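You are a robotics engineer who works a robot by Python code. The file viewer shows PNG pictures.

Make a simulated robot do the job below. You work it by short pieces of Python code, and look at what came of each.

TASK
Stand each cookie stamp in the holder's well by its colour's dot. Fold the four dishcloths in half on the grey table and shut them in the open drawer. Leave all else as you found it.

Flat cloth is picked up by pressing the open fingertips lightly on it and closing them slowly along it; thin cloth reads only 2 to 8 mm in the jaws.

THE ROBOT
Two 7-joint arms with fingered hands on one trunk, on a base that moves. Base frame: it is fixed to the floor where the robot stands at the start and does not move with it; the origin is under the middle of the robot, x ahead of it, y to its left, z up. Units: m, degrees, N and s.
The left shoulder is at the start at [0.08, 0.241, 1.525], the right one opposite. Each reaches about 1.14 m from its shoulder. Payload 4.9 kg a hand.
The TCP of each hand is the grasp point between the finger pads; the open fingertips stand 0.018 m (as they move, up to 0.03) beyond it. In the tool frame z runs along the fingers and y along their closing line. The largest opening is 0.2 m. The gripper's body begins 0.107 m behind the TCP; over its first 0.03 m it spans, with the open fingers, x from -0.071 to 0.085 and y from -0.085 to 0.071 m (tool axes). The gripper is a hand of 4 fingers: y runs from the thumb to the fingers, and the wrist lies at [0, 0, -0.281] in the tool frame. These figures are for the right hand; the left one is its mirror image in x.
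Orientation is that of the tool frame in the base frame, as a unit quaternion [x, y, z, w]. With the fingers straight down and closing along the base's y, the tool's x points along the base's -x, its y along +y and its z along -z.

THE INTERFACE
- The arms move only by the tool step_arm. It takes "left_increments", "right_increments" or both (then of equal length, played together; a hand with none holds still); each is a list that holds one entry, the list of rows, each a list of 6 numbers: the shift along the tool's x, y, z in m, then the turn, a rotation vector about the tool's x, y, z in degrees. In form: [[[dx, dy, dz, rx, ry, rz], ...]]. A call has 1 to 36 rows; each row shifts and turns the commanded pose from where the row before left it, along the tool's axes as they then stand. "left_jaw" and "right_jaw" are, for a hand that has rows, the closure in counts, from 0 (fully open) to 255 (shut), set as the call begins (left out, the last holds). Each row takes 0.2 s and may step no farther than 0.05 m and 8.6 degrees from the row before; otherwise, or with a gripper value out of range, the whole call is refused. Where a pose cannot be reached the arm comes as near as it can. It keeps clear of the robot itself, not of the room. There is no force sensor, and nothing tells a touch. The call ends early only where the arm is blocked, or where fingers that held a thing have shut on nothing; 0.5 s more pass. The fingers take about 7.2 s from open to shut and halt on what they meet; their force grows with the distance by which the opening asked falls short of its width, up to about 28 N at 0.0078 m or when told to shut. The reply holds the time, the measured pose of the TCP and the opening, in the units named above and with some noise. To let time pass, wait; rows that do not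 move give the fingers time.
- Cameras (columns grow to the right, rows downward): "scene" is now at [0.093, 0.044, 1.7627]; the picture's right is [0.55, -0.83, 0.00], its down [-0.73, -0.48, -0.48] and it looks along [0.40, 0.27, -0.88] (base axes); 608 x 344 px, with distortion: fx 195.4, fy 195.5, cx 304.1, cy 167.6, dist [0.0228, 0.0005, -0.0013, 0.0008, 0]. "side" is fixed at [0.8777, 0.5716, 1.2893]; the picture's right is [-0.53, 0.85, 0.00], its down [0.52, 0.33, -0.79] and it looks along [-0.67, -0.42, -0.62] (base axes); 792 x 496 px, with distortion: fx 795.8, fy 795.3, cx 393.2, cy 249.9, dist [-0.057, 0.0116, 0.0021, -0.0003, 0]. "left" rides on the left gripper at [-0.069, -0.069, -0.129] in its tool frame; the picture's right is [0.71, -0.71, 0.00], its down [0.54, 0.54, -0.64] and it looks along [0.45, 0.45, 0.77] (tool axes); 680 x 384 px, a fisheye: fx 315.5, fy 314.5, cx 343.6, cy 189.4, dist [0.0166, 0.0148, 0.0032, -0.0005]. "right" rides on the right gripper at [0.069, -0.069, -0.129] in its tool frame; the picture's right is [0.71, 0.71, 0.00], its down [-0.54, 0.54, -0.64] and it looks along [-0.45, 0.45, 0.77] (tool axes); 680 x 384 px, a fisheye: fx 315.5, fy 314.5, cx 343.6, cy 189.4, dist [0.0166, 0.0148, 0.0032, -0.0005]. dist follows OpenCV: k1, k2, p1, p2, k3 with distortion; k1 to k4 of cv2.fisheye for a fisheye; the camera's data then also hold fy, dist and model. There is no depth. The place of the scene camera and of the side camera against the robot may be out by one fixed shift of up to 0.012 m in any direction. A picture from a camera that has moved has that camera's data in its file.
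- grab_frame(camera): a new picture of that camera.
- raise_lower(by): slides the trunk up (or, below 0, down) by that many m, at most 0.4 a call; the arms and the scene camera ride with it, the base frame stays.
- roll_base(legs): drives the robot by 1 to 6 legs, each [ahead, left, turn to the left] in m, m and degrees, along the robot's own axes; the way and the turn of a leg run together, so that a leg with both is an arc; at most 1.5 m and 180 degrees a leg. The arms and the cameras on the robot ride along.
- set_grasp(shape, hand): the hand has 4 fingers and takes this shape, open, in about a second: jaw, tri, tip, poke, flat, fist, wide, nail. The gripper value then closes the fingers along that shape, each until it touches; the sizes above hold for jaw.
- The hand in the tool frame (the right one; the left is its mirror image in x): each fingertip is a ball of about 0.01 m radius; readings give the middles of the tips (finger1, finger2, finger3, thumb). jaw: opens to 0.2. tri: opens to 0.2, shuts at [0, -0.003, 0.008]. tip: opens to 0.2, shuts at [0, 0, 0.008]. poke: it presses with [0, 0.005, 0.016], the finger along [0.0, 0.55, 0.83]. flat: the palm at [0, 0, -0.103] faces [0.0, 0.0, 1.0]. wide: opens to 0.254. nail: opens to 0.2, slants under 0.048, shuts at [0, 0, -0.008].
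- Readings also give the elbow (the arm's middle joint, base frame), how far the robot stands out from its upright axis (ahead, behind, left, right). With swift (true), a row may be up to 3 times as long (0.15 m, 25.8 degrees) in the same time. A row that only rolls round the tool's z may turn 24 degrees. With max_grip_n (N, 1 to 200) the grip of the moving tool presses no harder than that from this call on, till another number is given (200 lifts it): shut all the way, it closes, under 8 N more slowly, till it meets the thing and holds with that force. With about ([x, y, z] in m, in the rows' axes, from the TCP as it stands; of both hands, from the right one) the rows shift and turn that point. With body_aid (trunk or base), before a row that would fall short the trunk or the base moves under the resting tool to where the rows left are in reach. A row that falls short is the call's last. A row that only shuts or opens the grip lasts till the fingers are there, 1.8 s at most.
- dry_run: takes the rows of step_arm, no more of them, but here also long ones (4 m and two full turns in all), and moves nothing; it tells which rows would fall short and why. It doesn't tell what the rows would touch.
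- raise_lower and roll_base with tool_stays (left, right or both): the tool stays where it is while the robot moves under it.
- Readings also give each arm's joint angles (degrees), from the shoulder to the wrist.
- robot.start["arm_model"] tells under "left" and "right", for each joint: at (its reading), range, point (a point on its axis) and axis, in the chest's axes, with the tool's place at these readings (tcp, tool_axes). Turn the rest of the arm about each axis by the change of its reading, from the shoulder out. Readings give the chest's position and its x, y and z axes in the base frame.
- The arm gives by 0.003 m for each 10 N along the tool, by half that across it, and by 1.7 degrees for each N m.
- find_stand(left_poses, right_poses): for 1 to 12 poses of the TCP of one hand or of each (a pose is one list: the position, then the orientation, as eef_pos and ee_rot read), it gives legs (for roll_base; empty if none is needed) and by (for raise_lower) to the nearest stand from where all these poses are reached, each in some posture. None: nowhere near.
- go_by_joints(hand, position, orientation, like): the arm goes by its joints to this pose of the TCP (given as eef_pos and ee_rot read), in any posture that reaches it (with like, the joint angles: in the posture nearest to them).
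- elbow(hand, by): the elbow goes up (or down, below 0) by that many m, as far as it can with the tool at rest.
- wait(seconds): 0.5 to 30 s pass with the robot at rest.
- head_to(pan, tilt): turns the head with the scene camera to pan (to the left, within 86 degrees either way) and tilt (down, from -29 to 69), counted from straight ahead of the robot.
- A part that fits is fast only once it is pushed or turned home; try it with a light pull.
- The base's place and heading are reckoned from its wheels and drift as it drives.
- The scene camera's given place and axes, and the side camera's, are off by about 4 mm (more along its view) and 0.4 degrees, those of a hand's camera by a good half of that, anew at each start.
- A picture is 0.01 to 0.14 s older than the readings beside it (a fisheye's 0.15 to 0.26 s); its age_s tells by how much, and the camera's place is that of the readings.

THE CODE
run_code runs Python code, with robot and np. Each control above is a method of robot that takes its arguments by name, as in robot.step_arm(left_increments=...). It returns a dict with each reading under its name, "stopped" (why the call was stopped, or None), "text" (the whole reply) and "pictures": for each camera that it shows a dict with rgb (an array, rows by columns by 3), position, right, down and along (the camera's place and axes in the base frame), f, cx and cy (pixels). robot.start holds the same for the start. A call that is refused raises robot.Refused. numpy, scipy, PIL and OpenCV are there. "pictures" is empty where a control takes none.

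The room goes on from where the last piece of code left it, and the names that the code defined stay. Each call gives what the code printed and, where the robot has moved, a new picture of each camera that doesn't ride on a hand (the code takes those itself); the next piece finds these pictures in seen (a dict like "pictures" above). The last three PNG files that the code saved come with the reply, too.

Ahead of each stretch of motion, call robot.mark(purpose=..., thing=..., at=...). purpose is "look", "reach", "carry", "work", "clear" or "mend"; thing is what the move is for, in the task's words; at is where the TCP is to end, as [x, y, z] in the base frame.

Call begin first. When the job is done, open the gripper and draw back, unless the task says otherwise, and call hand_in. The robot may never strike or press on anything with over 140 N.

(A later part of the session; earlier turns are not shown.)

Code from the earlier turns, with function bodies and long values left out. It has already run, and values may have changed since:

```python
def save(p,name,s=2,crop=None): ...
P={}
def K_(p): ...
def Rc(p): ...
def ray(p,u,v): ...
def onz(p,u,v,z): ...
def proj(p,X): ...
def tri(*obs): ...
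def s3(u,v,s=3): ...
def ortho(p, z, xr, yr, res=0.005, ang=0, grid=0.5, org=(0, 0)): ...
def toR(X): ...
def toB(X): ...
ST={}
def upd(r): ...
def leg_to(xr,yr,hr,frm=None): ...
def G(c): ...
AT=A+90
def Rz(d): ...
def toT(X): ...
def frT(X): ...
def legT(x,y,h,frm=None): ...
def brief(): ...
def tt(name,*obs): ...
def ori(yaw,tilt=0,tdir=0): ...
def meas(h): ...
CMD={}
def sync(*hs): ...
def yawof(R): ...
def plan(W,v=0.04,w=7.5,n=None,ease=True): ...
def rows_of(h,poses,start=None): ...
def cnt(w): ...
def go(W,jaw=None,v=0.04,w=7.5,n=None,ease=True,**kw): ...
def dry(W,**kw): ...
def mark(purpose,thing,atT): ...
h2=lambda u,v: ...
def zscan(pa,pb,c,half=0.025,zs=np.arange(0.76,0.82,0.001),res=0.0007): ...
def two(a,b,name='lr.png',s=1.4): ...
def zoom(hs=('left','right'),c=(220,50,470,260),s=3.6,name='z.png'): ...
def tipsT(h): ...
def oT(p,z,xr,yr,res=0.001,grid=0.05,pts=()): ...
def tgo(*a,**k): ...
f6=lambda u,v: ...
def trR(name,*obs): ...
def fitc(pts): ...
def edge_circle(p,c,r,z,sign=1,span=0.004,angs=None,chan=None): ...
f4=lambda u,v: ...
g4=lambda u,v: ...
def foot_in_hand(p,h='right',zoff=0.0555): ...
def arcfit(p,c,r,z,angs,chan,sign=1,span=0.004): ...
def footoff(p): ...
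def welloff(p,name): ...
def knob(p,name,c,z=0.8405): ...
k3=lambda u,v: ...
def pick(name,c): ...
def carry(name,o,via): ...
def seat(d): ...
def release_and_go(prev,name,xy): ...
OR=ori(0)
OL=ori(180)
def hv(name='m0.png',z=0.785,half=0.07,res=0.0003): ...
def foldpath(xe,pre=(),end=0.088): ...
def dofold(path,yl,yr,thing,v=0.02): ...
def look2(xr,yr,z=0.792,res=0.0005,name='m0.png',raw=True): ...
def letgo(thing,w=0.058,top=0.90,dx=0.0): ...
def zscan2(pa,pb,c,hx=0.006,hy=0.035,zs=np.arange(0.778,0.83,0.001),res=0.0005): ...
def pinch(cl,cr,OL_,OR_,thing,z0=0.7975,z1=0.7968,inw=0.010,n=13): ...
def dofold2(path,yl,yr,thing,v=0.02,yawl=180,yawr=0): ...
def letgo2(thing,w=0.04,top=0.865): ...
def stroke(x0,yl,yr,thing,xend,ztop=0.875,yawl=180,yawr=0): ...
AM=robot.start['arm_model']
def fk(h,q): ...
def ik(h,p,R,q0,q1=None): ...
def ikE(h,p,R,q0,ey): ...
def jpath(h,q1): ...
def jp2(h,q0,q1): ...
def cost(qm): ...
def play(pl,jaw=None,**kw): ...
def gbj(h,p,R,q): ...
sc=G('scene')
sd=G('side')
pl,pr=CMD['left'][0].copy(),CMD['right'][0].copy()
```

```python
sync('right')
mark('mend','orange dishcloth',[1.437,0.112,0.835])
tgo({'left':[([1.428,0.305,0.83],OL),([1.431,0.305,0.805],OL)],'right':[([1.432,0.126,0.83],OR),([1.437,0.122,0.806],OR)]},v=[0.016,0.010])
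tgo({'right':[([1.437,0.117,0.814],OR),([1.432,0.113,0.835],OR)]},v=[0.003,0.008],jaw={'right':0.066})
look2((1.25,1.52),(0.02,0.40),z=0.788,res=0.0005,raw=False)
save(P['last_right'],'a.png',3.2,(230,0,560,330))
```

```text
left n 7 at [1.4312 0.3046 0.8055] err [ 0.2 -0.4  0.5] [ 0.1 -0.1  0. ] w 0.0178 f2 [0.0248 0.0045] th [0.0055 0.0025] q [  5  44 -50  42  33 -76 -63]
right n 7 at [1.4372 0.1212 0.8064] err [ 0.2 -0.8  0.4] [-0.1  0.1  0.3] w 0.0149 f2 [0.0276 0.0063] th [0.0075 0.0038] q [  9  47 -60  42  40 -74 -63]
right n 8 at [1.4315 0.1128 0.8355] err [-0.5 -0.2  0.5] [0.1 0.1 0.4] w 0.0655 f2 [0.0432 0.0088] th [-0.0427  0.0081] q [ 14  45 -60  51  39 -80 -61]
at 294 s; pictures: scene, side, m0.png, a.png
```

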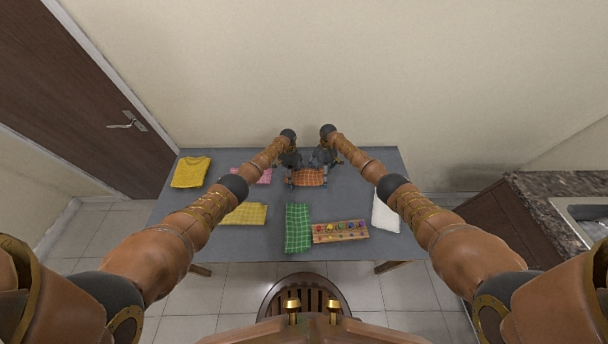

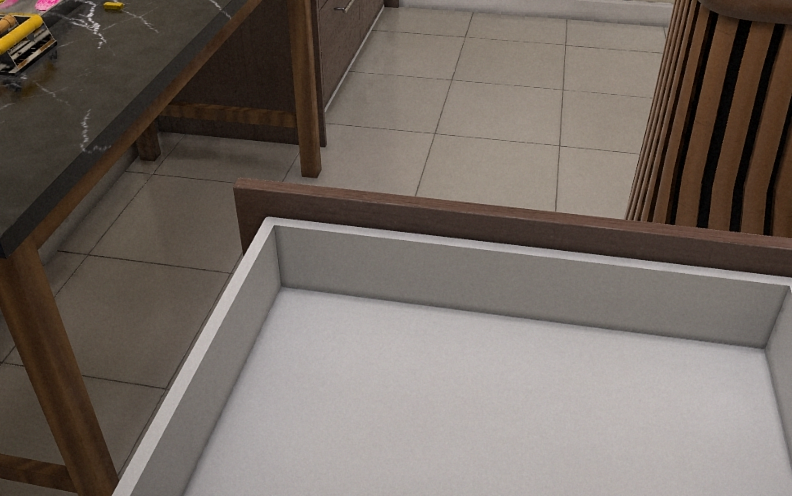

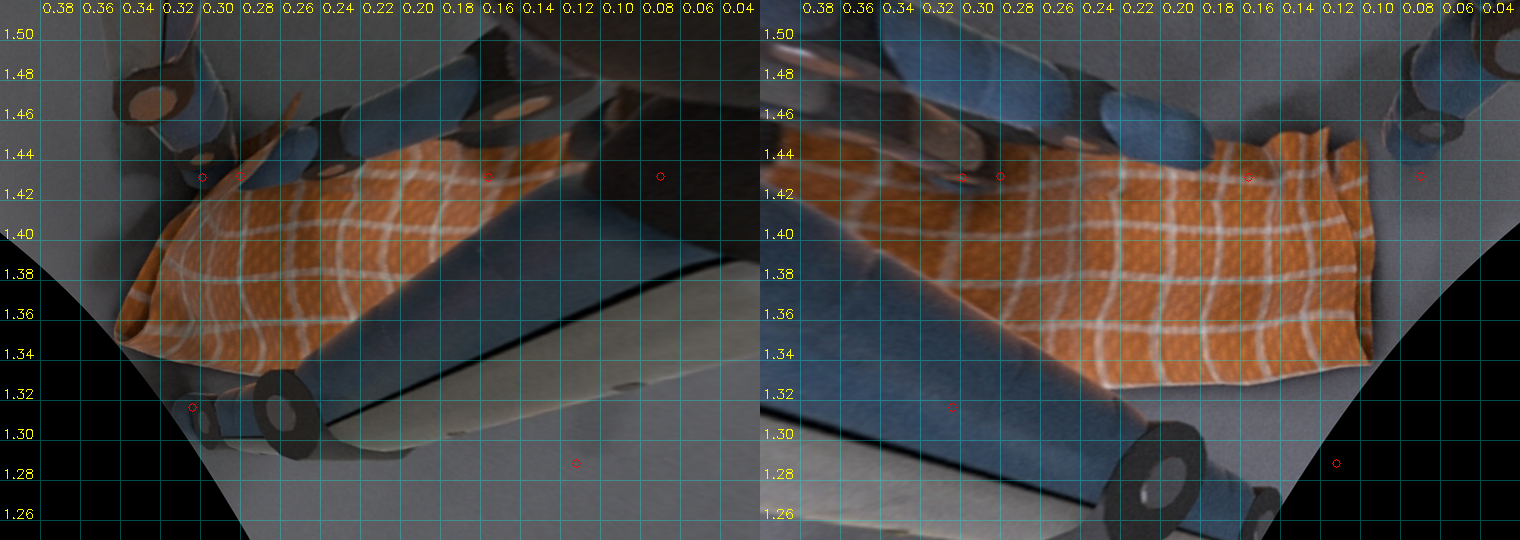

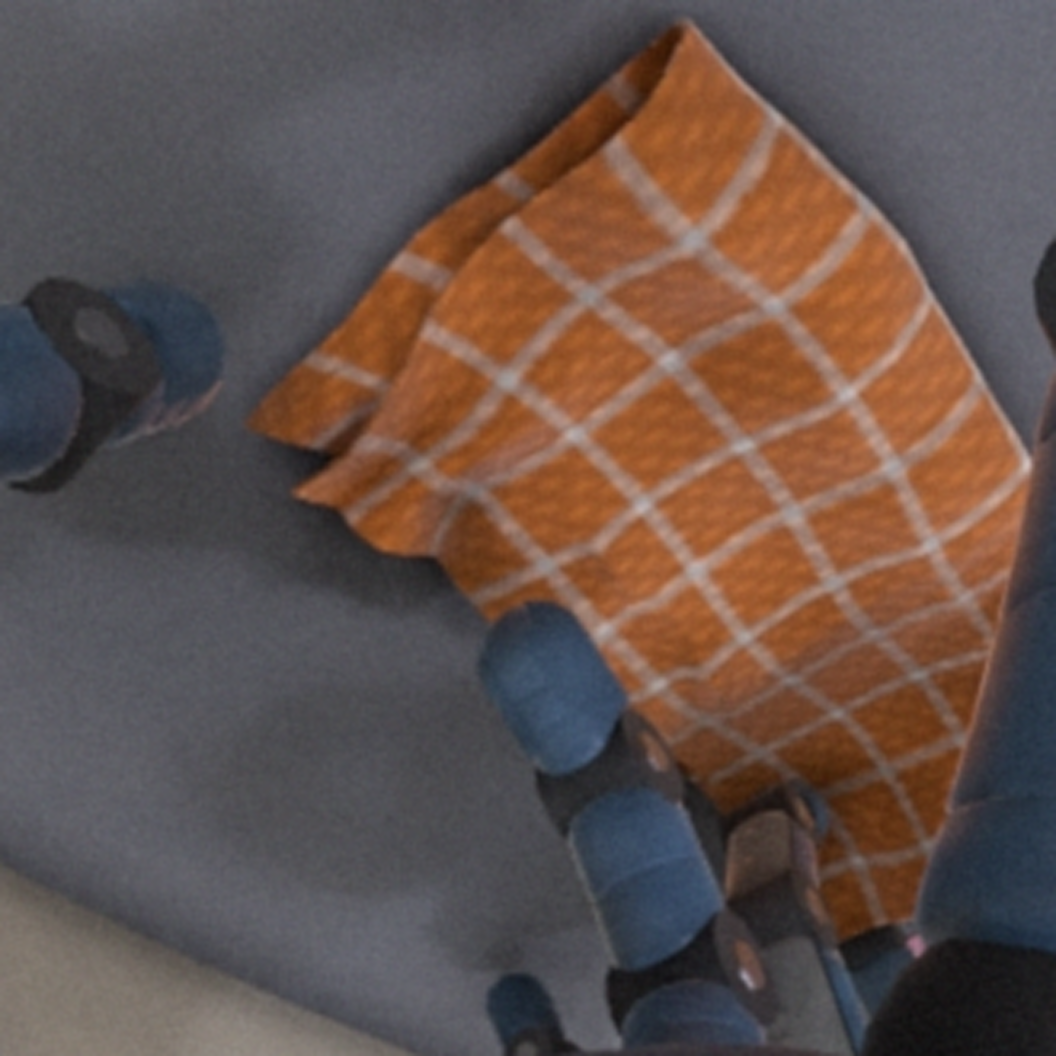

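```python
mark('mend','orange dishcloth',[1.424,0.133,0.797])
tgo({'right':[([1.424,0.1245,0.815],OR),([1.424,0.1245,0.797],OR)]},v=[0.012,0.006])
pa=G('right')
tgo({'right':[([1.424,0.134,0.7963],OR)]},n=14,ease=False,jaw={'right':0})
pb=G('right')
save(np.hstack([p['rgb'][0:300,230:520] for p in (pa,pb)]),'a.png',2.7)
```

```text
right n 7 at [1.4238 0.1247 0.7996] err [-0.2  0.2  2.6] [0.4 0.  0.4] w 0.0672 f2 [0.0415 0.0084] th [-0.0427  0.0081] q [ 10  45 -60  45  39 -75 -62]
right n 14 at [1.4229 0.1335 0.7981] err [-1.1 -0.5  1.8] [0.1 0.1 0.4] w 0.0154 f2 [0.0264 0.0049] th [0.0095 0.0034] q [  9  45 -60  44  39 -75 -61]
at 302 s; pictures: scene, side, a.png
```

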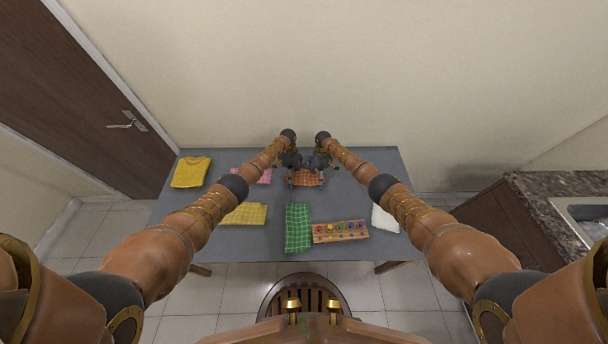

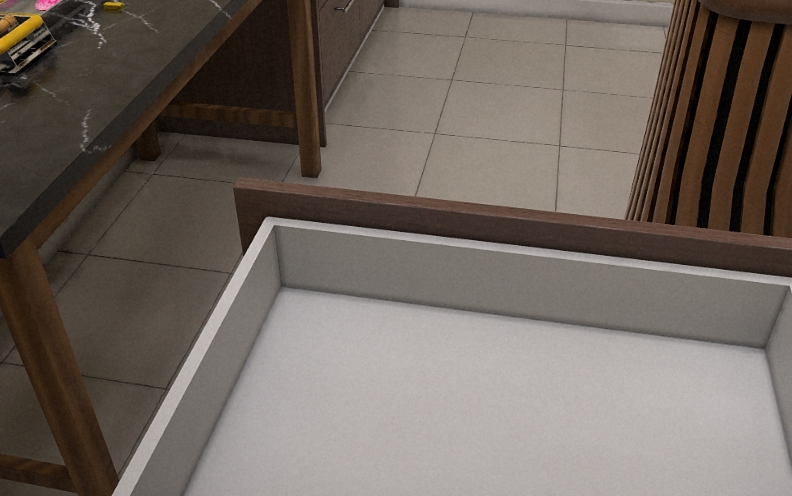

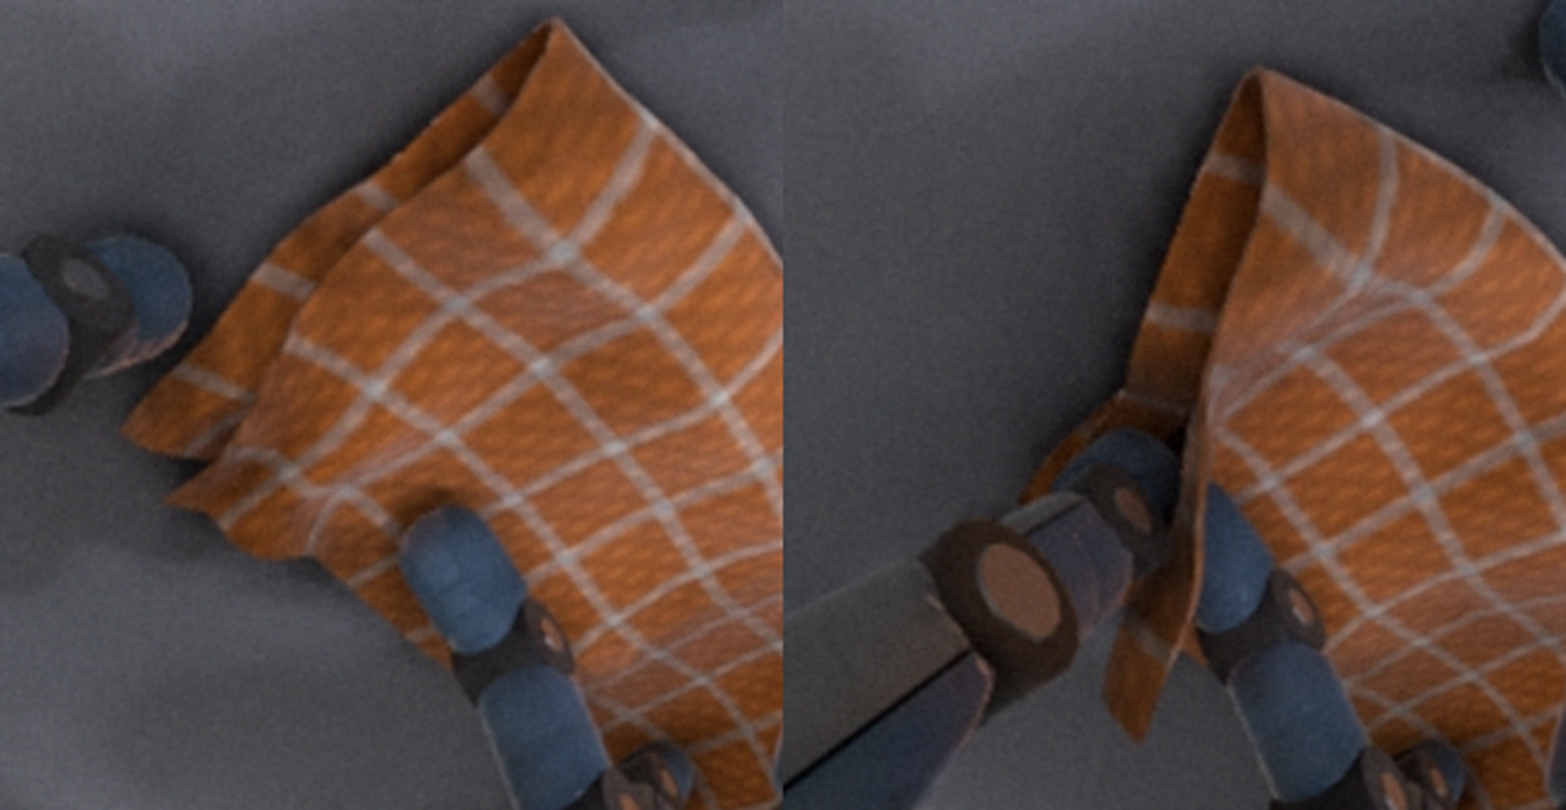

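```python
mark('carry','orange dishcloth',[1.41,0.131,0.85])
tgo({'left':[([1.428,0.305,0.82],OL),([1.417,0.305,0.85],OL)],'right':[([1.422,0.133,0.818],OR),([1.41,0.131,0.85],OR)]},v=[0.01,0.018])
pa=G('left'); pb=G('right')
save(np.hstack([pa['rgb'][0:300,160:450],pb['rgb'][0:300,230:520]]),'a.png',2.7)
```

```text
left n 6 at [1.4169 0.3039 0.8494] err [-0.1 -1.1 -0.6] [0. 0. 0.] w 0.0178 f2 [0.0248 0.0045] th [0.0055 0.0025] q [ 11  42 -53  56  32 -85 -60]
right n 6 at [1.4093 0.1307 0.8512] err [-0.7 -0.3  1.2] [ 0.2 -0.   0.4] w 0.0151 f2 [0.0273 0.005 ] th [0.0112 0.0025] q [ 17  43 -62  59  37 -84 -57]
at 304 s; pictures: scene, side, a.png
```

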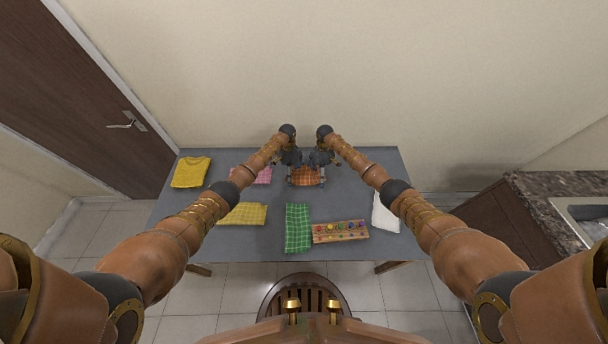

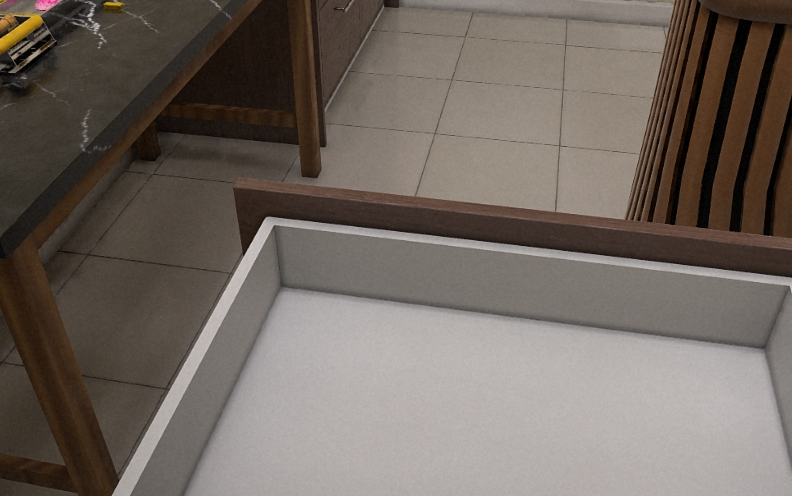

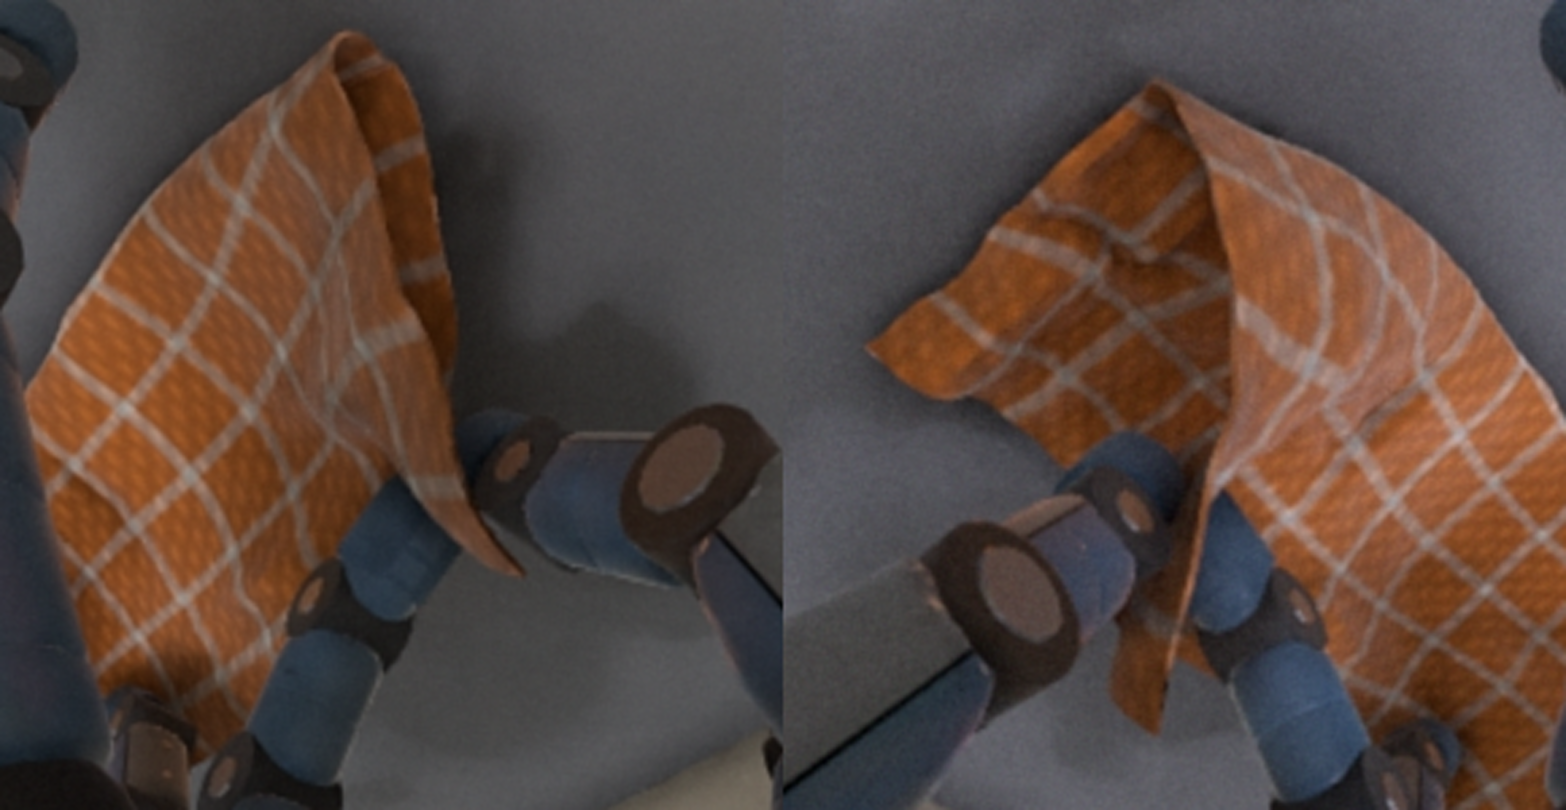

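```python
print(list(P.keys()))
look2((1.25,1.52),(0.02,0.40),z=0.785,res=0.0005,raw=False)
for h in('left','right'): print(h,np.round(ST[h+'_fingertips'],4).tolist())
```

```text
['a', 'b', 'c', 'd', 'e', 'f', 'r1', 'l1', 'r2', 'g', 'r2b', 'r3', 'l3', 'r4', 'l4', 'r5', 'l5', 'last_left', 'last_right', 'l6', 'r6', 's6', 'l7', 'r7', 's7', 'l8', 'r8', 'l9', 'r9', 'r10', 'r11', 'r12', 'r13', 'r14', 'r15', 'r16', 'r17', 'r18', 'r19', 'r20', 'h', 'allfold']
left [[-0.1148, 0.0006, 0.0062], [0.0008, 0.0248, 0.0045], [0.115, -0.0001, 0.0066], [0.0003, 0.0055, 0.0025]]
right [[0.1162, -0.0003, 0.0059], [-0.0004, 0.0273, 0.005], [-0.1147, -0.0002, 0.0071], [0.0009, 0.0112, 0.0025]]
at 304 s; pictures: m0.png
```

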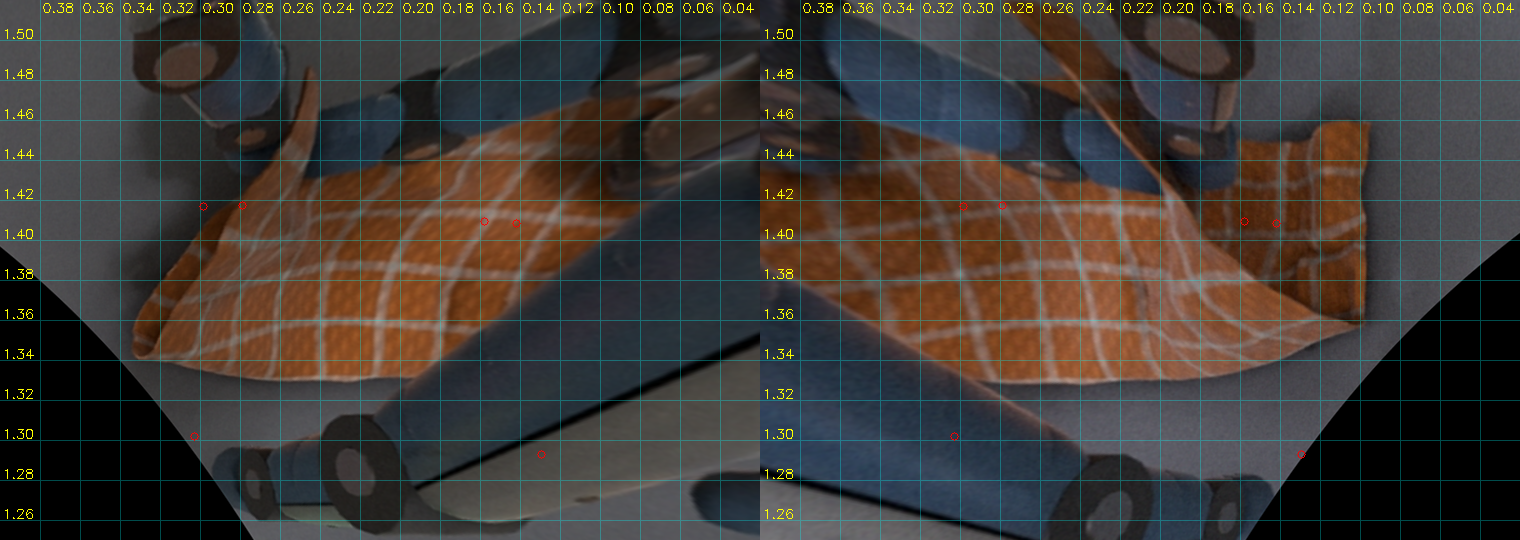

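```python
mark('mend','orange dishcloth',[1.432,0.116,0.83])
tgo({'left':[([1.427,0.305,0.828],OL),([1.431,0.305,0.81],OL)],'right':[([1.421,0.13,0.828],OR),([1.425,0.127,0.808],OR)]},v=[0.016,0.010])
tgo({'right':[([1.426,0.119,0.815],OR),([1.43,0.112,0.835],OR)]},v=[0.003,0.008],jaw={'right':0.066})
look2((1.25,1.52),(0.02,0.40),z=0.788,res=0.0005,raw=False)
save(P['last_right'],'a.png',3.2,(230,0,560,330))
```

```text
left n 6 at [1.4316 0.304  0.8099] err [ 0.6 -1.  -0.1] [0. 0. 0.] w 0.0178 f2 [0.0248 0.0045] th [0.0055 0.0025] q [  5  44 -51  43  34 -77 -63]
right n 6 at [1.424  0.1265 0.809 ] err [-1.  -0.5  1. ] [0.1 0.1 0.4] w 0.0154 f2 [0.0273 0.005 ] th [0.0112 0.0025] q [ 11  45 -61  47  39 -76 -60]
right n 8 at [1.4296 0.1116 0.8356] err [-0.4 -0.4  0.6] [ 0.2 -0.   0.4] w 0.0667 f2 [0.0426 0.0083] th [-0.0427  0.0084] q [ 14  45 -61  52  38 -80 -61]
at 308 s; pictures: scene, side, m0.png, a.png
```

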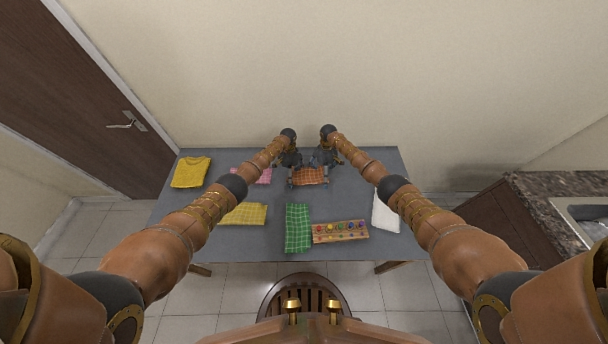

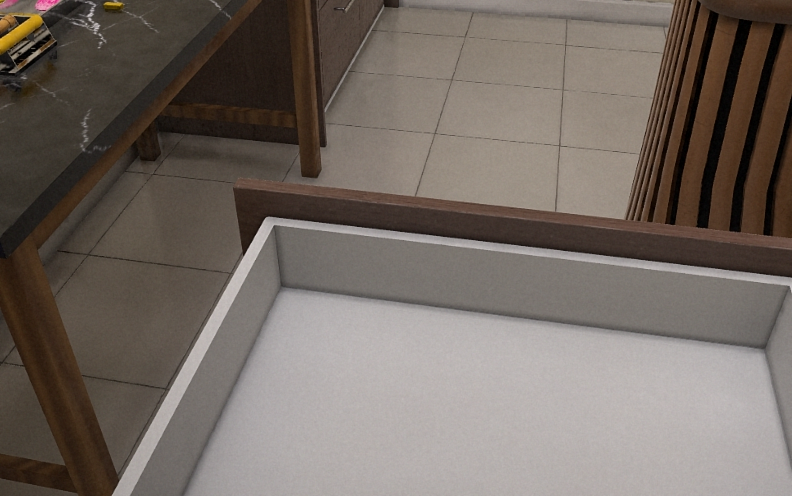

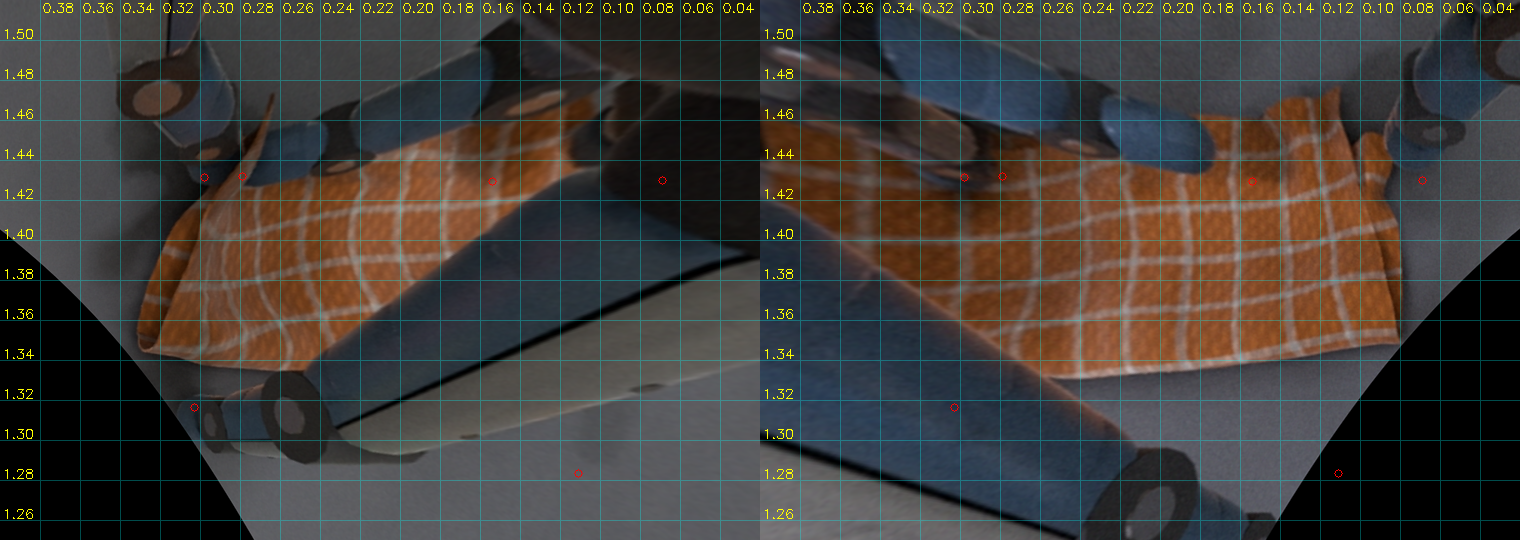

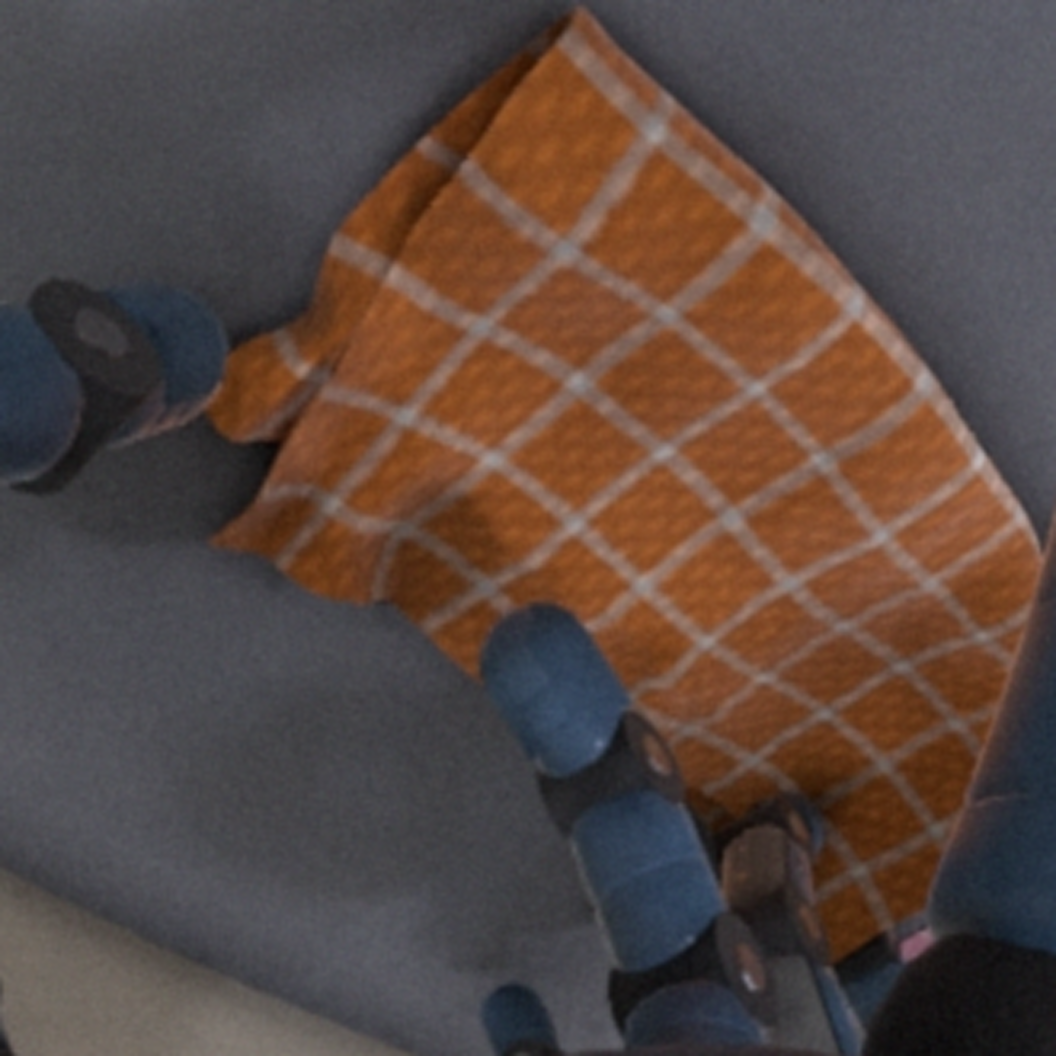

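```python
mark('mend','orange dishcloth',[1.434,0.122,0.796])
tgo({'right':[([1.434,0.110,0.815],OR),([1.434,0.110,0.7965],OR)]},v=[0.012,0.006])
pa=G('right')
tgo({'right':[([1.434,0.122,0.7950],OR)]},n=14,ease=False,jaw={'right':0})
pb=G('right')
save(np.hstack([p['rgb'][0:300,230:520] for p in (pa,pb)]),'a.png',2.7)
```

```text
right n 7 at [1.4337 0.111  0.7995] err [-0.3  1.   3. ] [0.4 0.  0.5] w 0.0677 f2 [0.0419 0.0074] th [-0.0427  0.0084] q [ 10  46 -59  42  40 -74 -64]
right n 14 at [1.4343 0.1207 0.7978] err [ 0.3 -1.3  2.8] [0.1 0.1 0.3] w 0.0168 f2 [0.0287 0.0046] th [0.0079 0.0039] q [  8  46 -59  41  40 -73 -63]
at 316 s; pictures: scene, side, a.png
```

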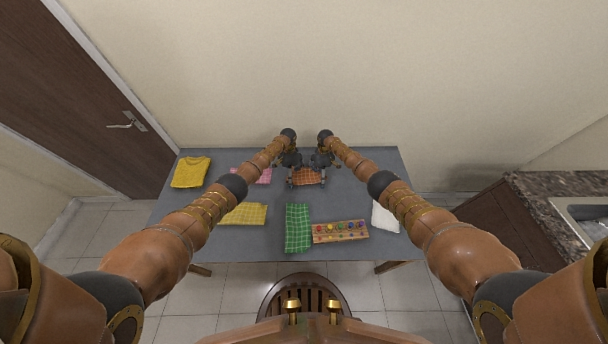

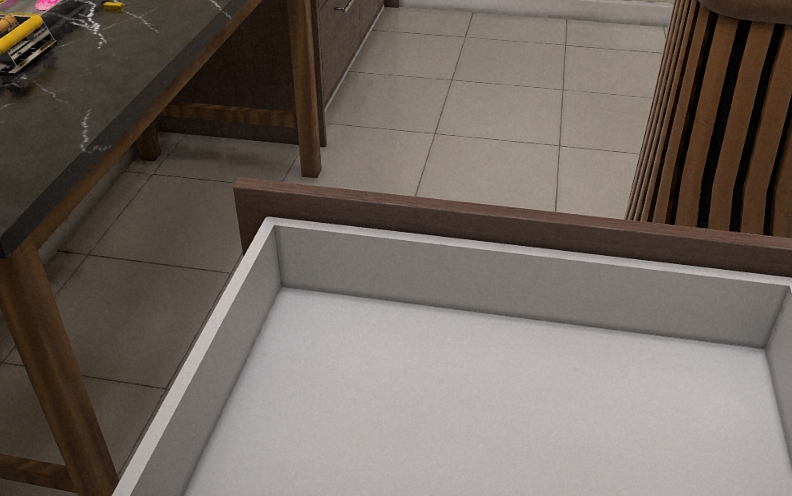

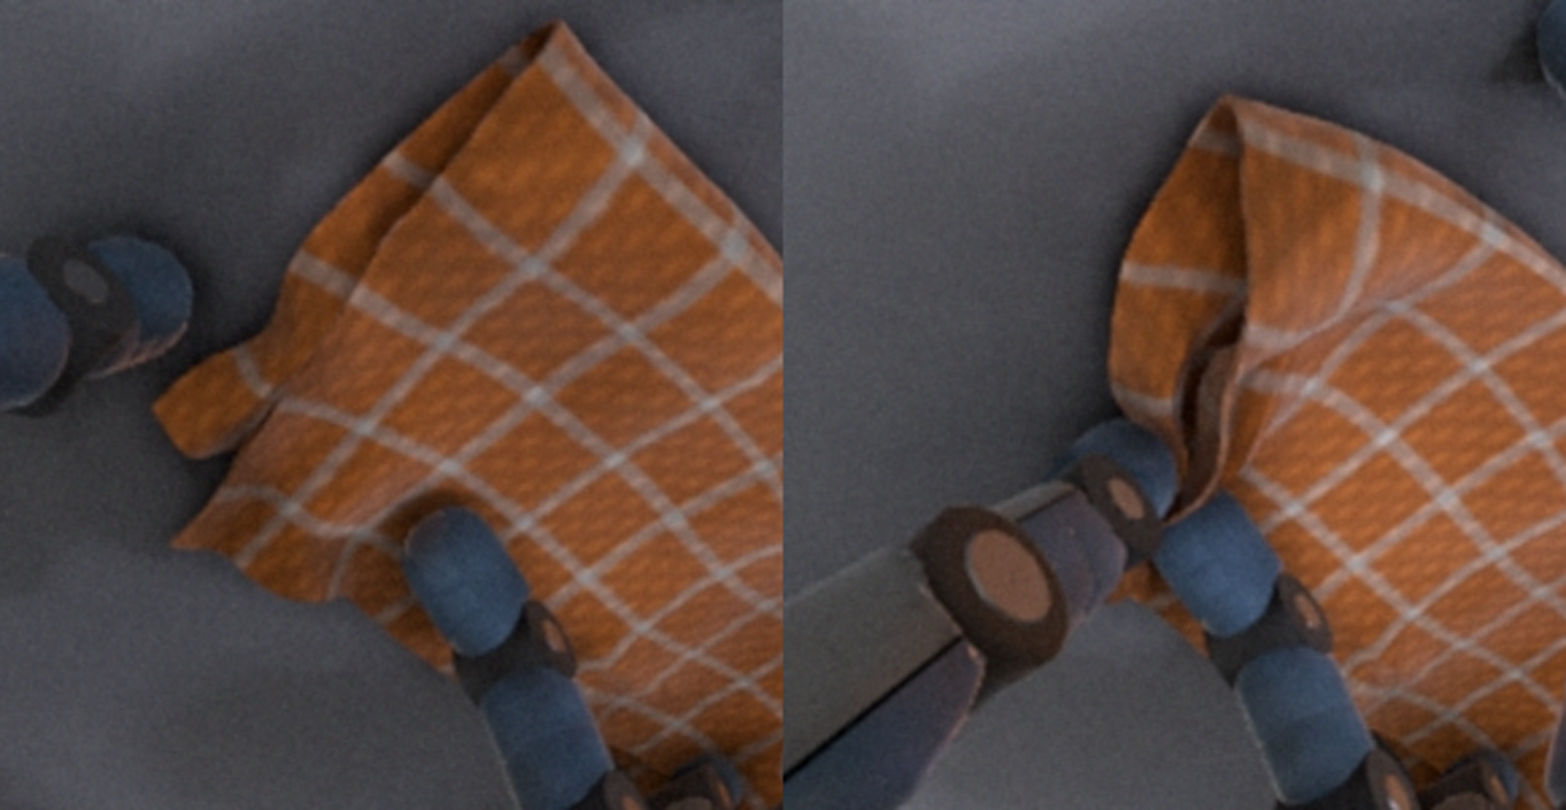

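```python
mark('carry','orange dishcloth',[1.415,0.121,0.865])
tgo({'left':[([1.428,0.305,0.825],OL),([1.41,0.305,0.865],OL)],'right':[([1.432,0.122,0.82],OR),([1.415,0.122,0.865],OR)]},v=[0.01,0.018])
pa=G('left'); pb=G('right')
save(np.hstack([pa['rgb'][0:300,160:450],pb['rgb'][0:300,230:520]]),'a.png',2.7)
```

```text
left n 7 at [1.4095 0.3038 0.8645] err [-0.5 -1.2 -0.5] [ 0.1 -0.1  0. ] w 0.0178 f2 [0.0248 0.0045] th [0.0055 0.0025] q [ 12  40 -52  60  30 -88 -59]
right n 7 at [1.4147 0.1225 0.8664] err [-0.3  0.5  1.4] [0.  0.  0.4] w 0.0168 f2 [0.0287 0.0046] th [0.0079 0.0039] q [ 18  44 -62  61  38 -86 -57]
at 318 s; pictures: scene, side, a.png
```

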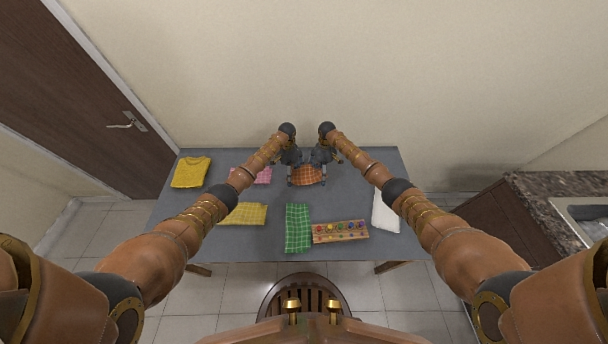

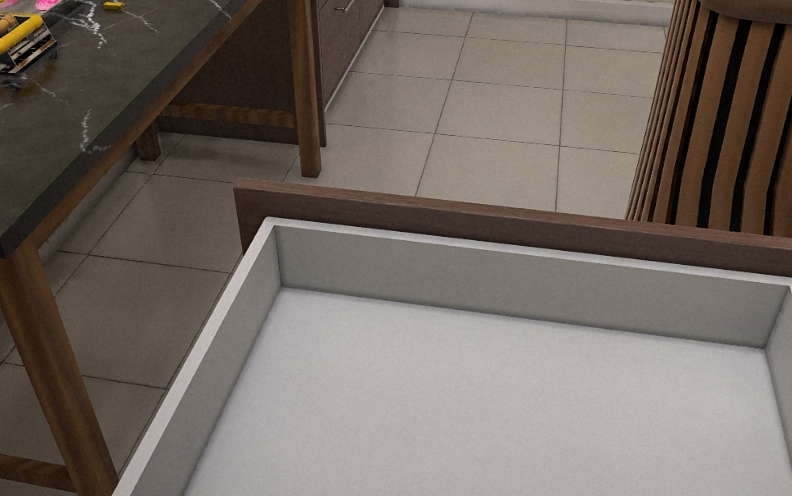

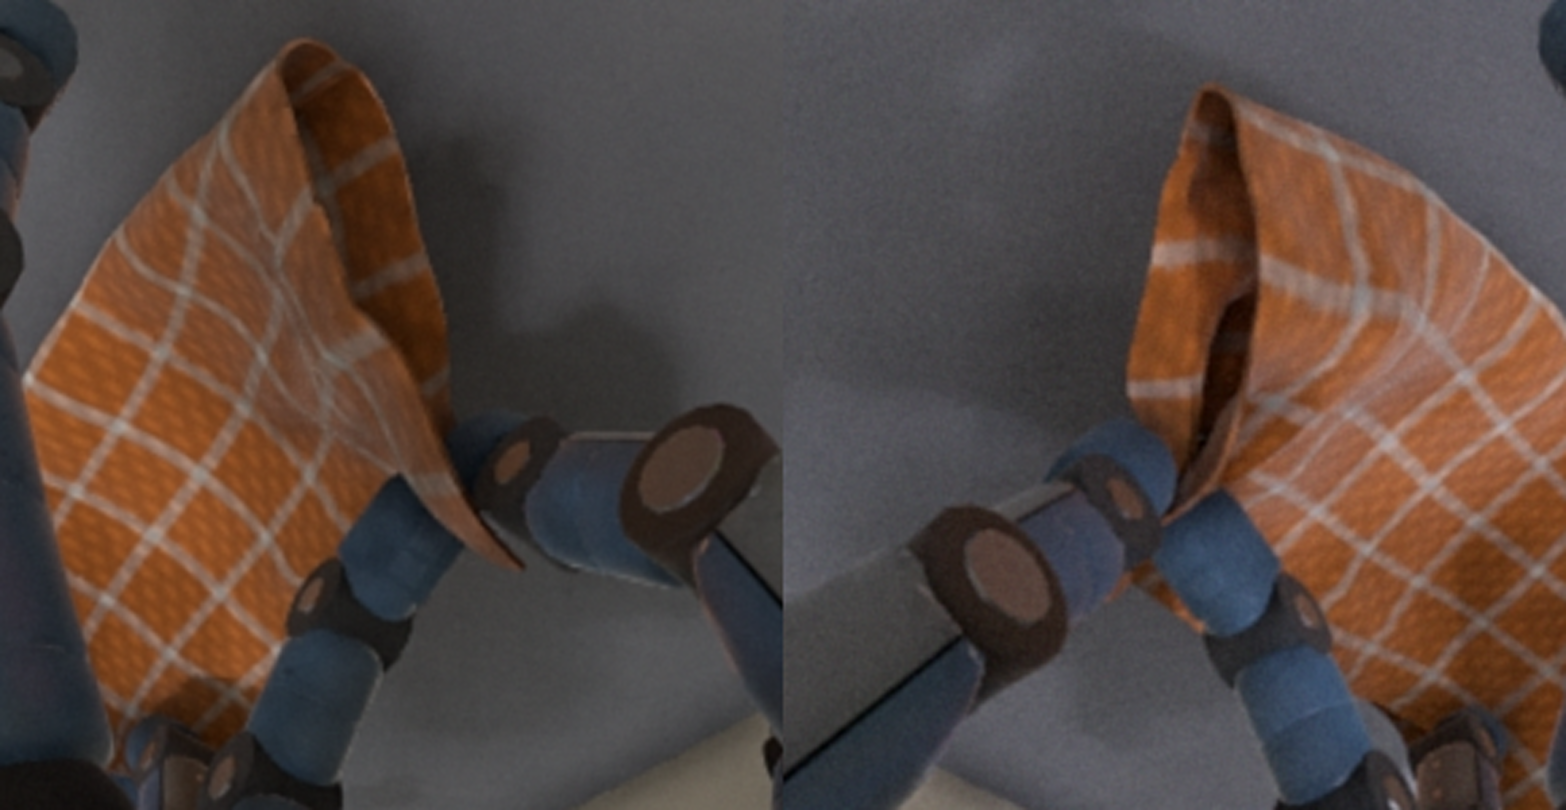

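```python
for x,z in [(1.35,1.02),(1.38,1.02),(1.33,1.0)]:
    for h,y,R in (('left',0.308,OL),('right',0.125,OR)):
        q,e=ikE(h,np.array([x,y,z]),R,np.array(ST[h+'_joint angles']),0.30 if h=='left' else -0.30)
        print(x,z,h,q.round(0),round(e,2))
dry({'left':[([1.37,0.306,0.92],OL),([1.35,0.308,1.02],OL)],'right':[([1.372,0.123,0.92],OR),([1.35,0.125,1.02],OR)]})
print(AM['left']['range'])
```

```text
1.35 1.02 left [  19.   36.  -49.   89.   29. -112.  -54.] 0.0
1.35 1.02 right [  17.   35.  -45.   90.   26. -113.  -57.] 0.0
1.38 1.02 left [  17.   40.  -50.   83.   31. -109.  -55.] 0.0
1.38 1.02 right [  16.   38.  -45.   84.   28. -111.  -57.] 0.0
1.33 1.0 left [  20.   33.  -50.   92.   27. -112.  -55.] 0.0
1.33 1.0 right [  19.   31.  -47.   92.   24. -113.  -57.] 0.0
6 every row is in reach
left fingertips at the last pose, as now bent (base frame): [[-0.738, 1.036, 1.013], [-0.757, 1.152, 1.016], [-0.823, 1.25, 1.013], [-0.775, 1.146, 1.018]]
right fingertips at the last pose, as now bent (base frame): [[-0.569, 1.103, 1.015], [-0.638, 1.199, 1.016], [-0.654, 1.318, 1.015], [-0.619, 1.207, 1.017]]
[[-107.0, 107.0], [-66.0, 124.0], [-147.0, 147.0], [2.0, 147.0], [-164.0, 164.0], [-115.0, 115.0], [-172.0, 172.0]]
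at 318 s; pictures: scene, side
```

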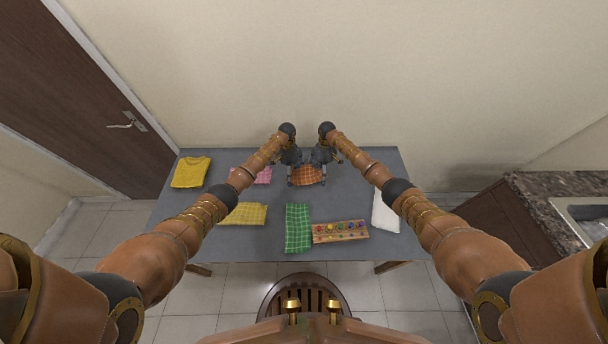

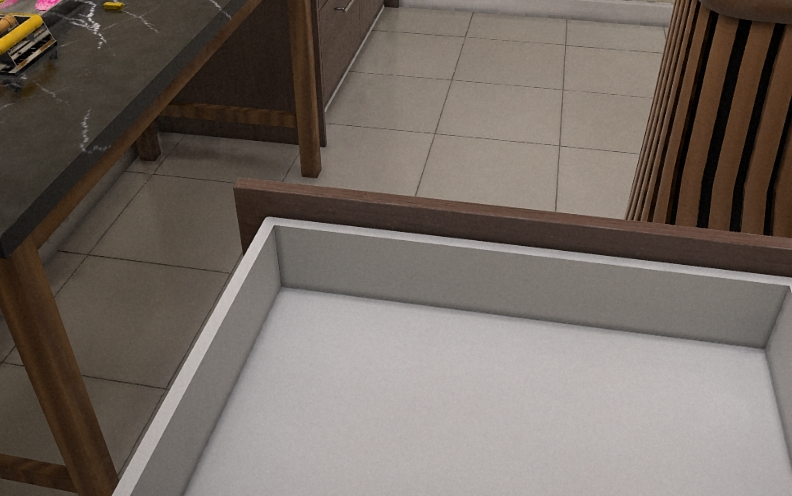

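```python
mark('carry','orange dishcloth',[1.35,0.125,1.015])
tgo({'left':[([1.375,0.307,0.92],OL),([1.35,0.309,1.015],OL)],'right':[([1.378,0.123,0.92],OR),([1.35,0.125,1.015],OR)]},v=[0.02,0.03])
def arcT(leg,frm=None,pts=((0.7,0.09),(0.7,-0.09)),n=7):
    b=frm or ST['robot x, y, heading']; p0=toT([b[0],b[1],0])[:2]; h0=np.radians(b[2]-AT); th=np.radians(leg[2]); out=[]
    R2=lambda a:np.array([[np.cos(a),-np.sin(a)],[np.sin(a),np.cos(a)]])
    for s in np.linspace(0,1,n):
        a=th*s; V=np.eye(2)*s if abs(th)<1e-6 else np.array([[np.sin(a),-(1-np.cos(a))],[1-np.cos(a),np.sin(a)]])/th
        p=p0+R2(h0)@V@np.array(leg[:2]); out.append(np.r_[p,np.degrees(h0+a),np.concatenate([p+R2(h0+a)@np.array(q) for q in pts])])
    return np.array(out).round(2)
lg=legT(0.21,0.11,-90); print(lg); print(arcT(lg))
print([ (k,ST[k]) for k in ST if 'stand' in k or 'out' in k])
two(G('left'),G('right'),s=1.2); save(G('scene'),'a.png',6,(250,90,360,200))
```

```text
left n 9 at [1.3498 0.3076 1.0149] err [-0.2 -1.4 -0.1] [0. 0. 0.] w 0.0178 f2 [0.0248 0.0045] th [0.0055 0.0025] q [  21   38  -53   89   31 -111  -52]
right n 9 at [1.3496 0.126  1.0156] err [-0.4  1.   0.6] [-0.1  0.1  0.4] w 0.0168 f2 [0.0287 0.0046] th [0.0079 0.0039] q [  27   42  -62   90   38 -108  -48]
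[-0.2614474597706131, -0.4348922674443058, -90.3]
[[  0.65   0.22   0.3    1.35   0.32   1.35   0.14]
 [  0.6    0.16 -14.75   1.3    0.06   1.25  -0.11]
 [  0.53   0.1  -29.8    1.19  -0.16   1.1   -0.32]
 [  0.45   0.07 -44.85   1.01  -0.36   0.89  -0.48]
 [  0.37   0.06 -59.9    0.8   -0.5    0.64  -0.59]
 [  0.29   0.08 -74.95   0.56  -0.58   0.38  -0.62]
 [  0.21   0.11 -90.     0.3   -0.59   0.12  -0.59]]
[('stands out', [0.82, 0.3, 0.4, 0.44]), ("left joints allow a turn about the tool's z of", [140.0, -230.0]), ("right joints allow a turn about the tool's z of", [230.0, -140.0]), ('right hand out of reach, approached as far as the arm can', 'row 1')]
at 321 s; pictures: scene, side, lr.png, a.png
```

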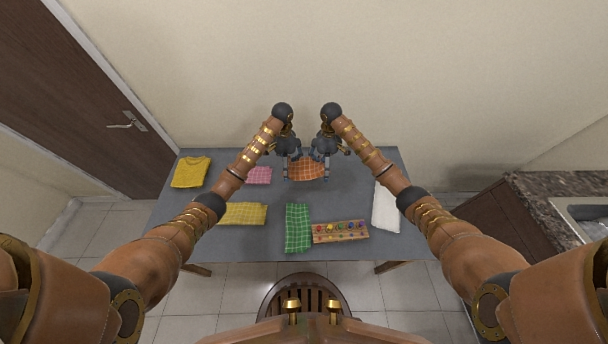

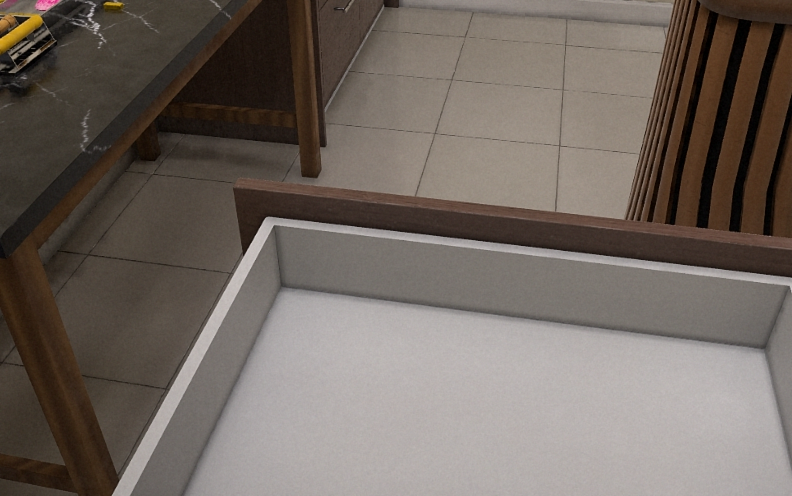

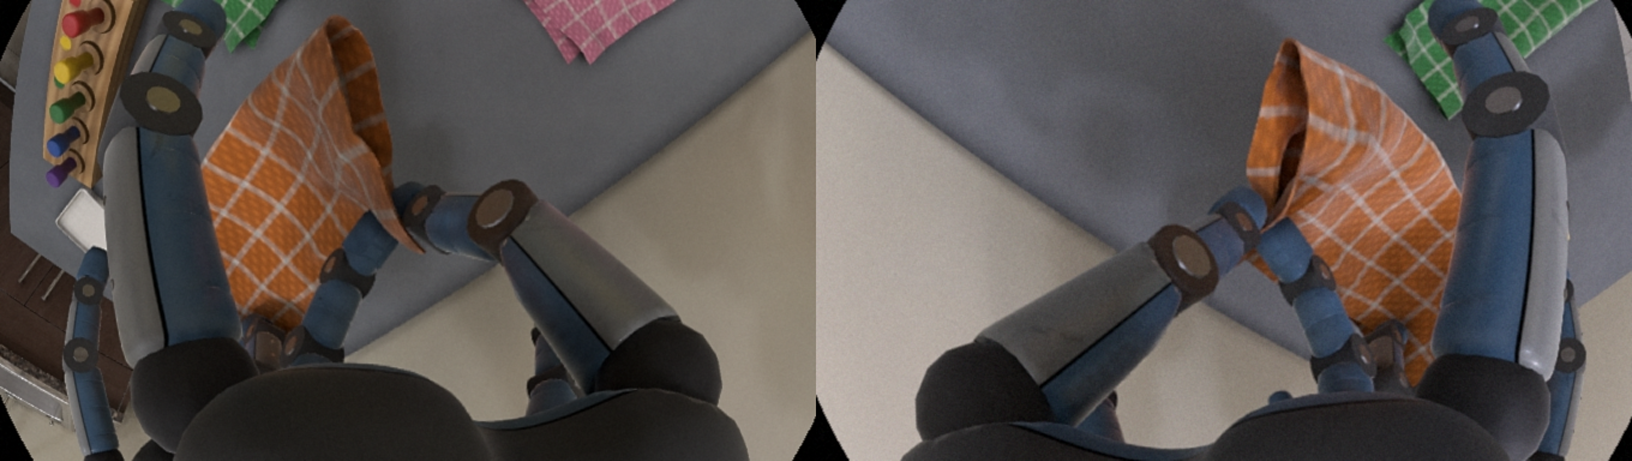

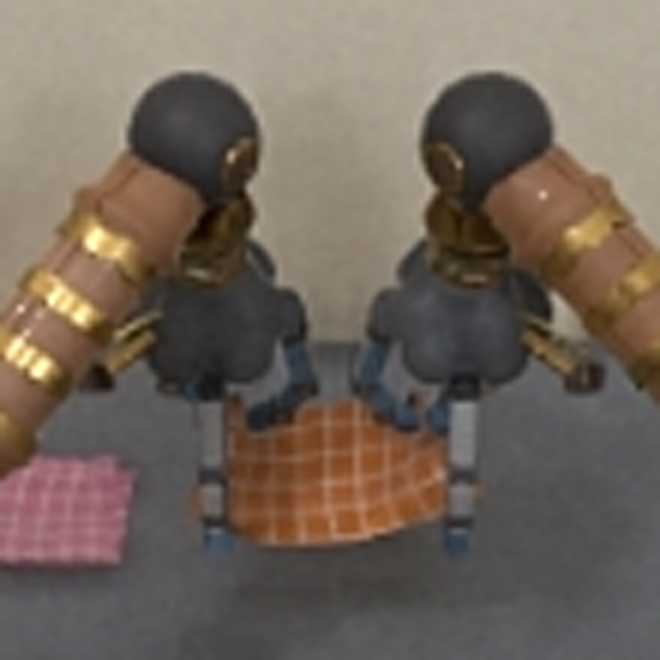

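```python
mark('carry','orange dishcloth',[0.115,-0.587,1.015])
r=upd(robot.roll_base(legs=[lg])); sync(); brief()
for c in('left','right','scene','side'): P['d1'+c]=G(c)
two(P['d1left'],P['d1right'],s=1.2); save(P['d1scene'],'a.png',2.2); save(P['d1side'],'b.png',1.5)
```

```text
left T [ 0.3131 -0.5873  1.0145] w 0.0132 tip q [20.6, 37.4, -53.0, 89.5, 31.1, -110.8, -52.2] elbT [ 0.53 -0.25  1.18]
right T [ 0.1311 -0.5908  1.0156] w 0.0166 tip q [26.8, 41.7, -62.5, 90.2, 38.3, -107.9, -48.1] elbT [-0.13 -0.27  1.2 ]
base T [0.215 0.11 ] -88.9 chest z 1.5237 t 326.1
at 327 s; pictures: scene, side, lr.png, a.png, b.png
```

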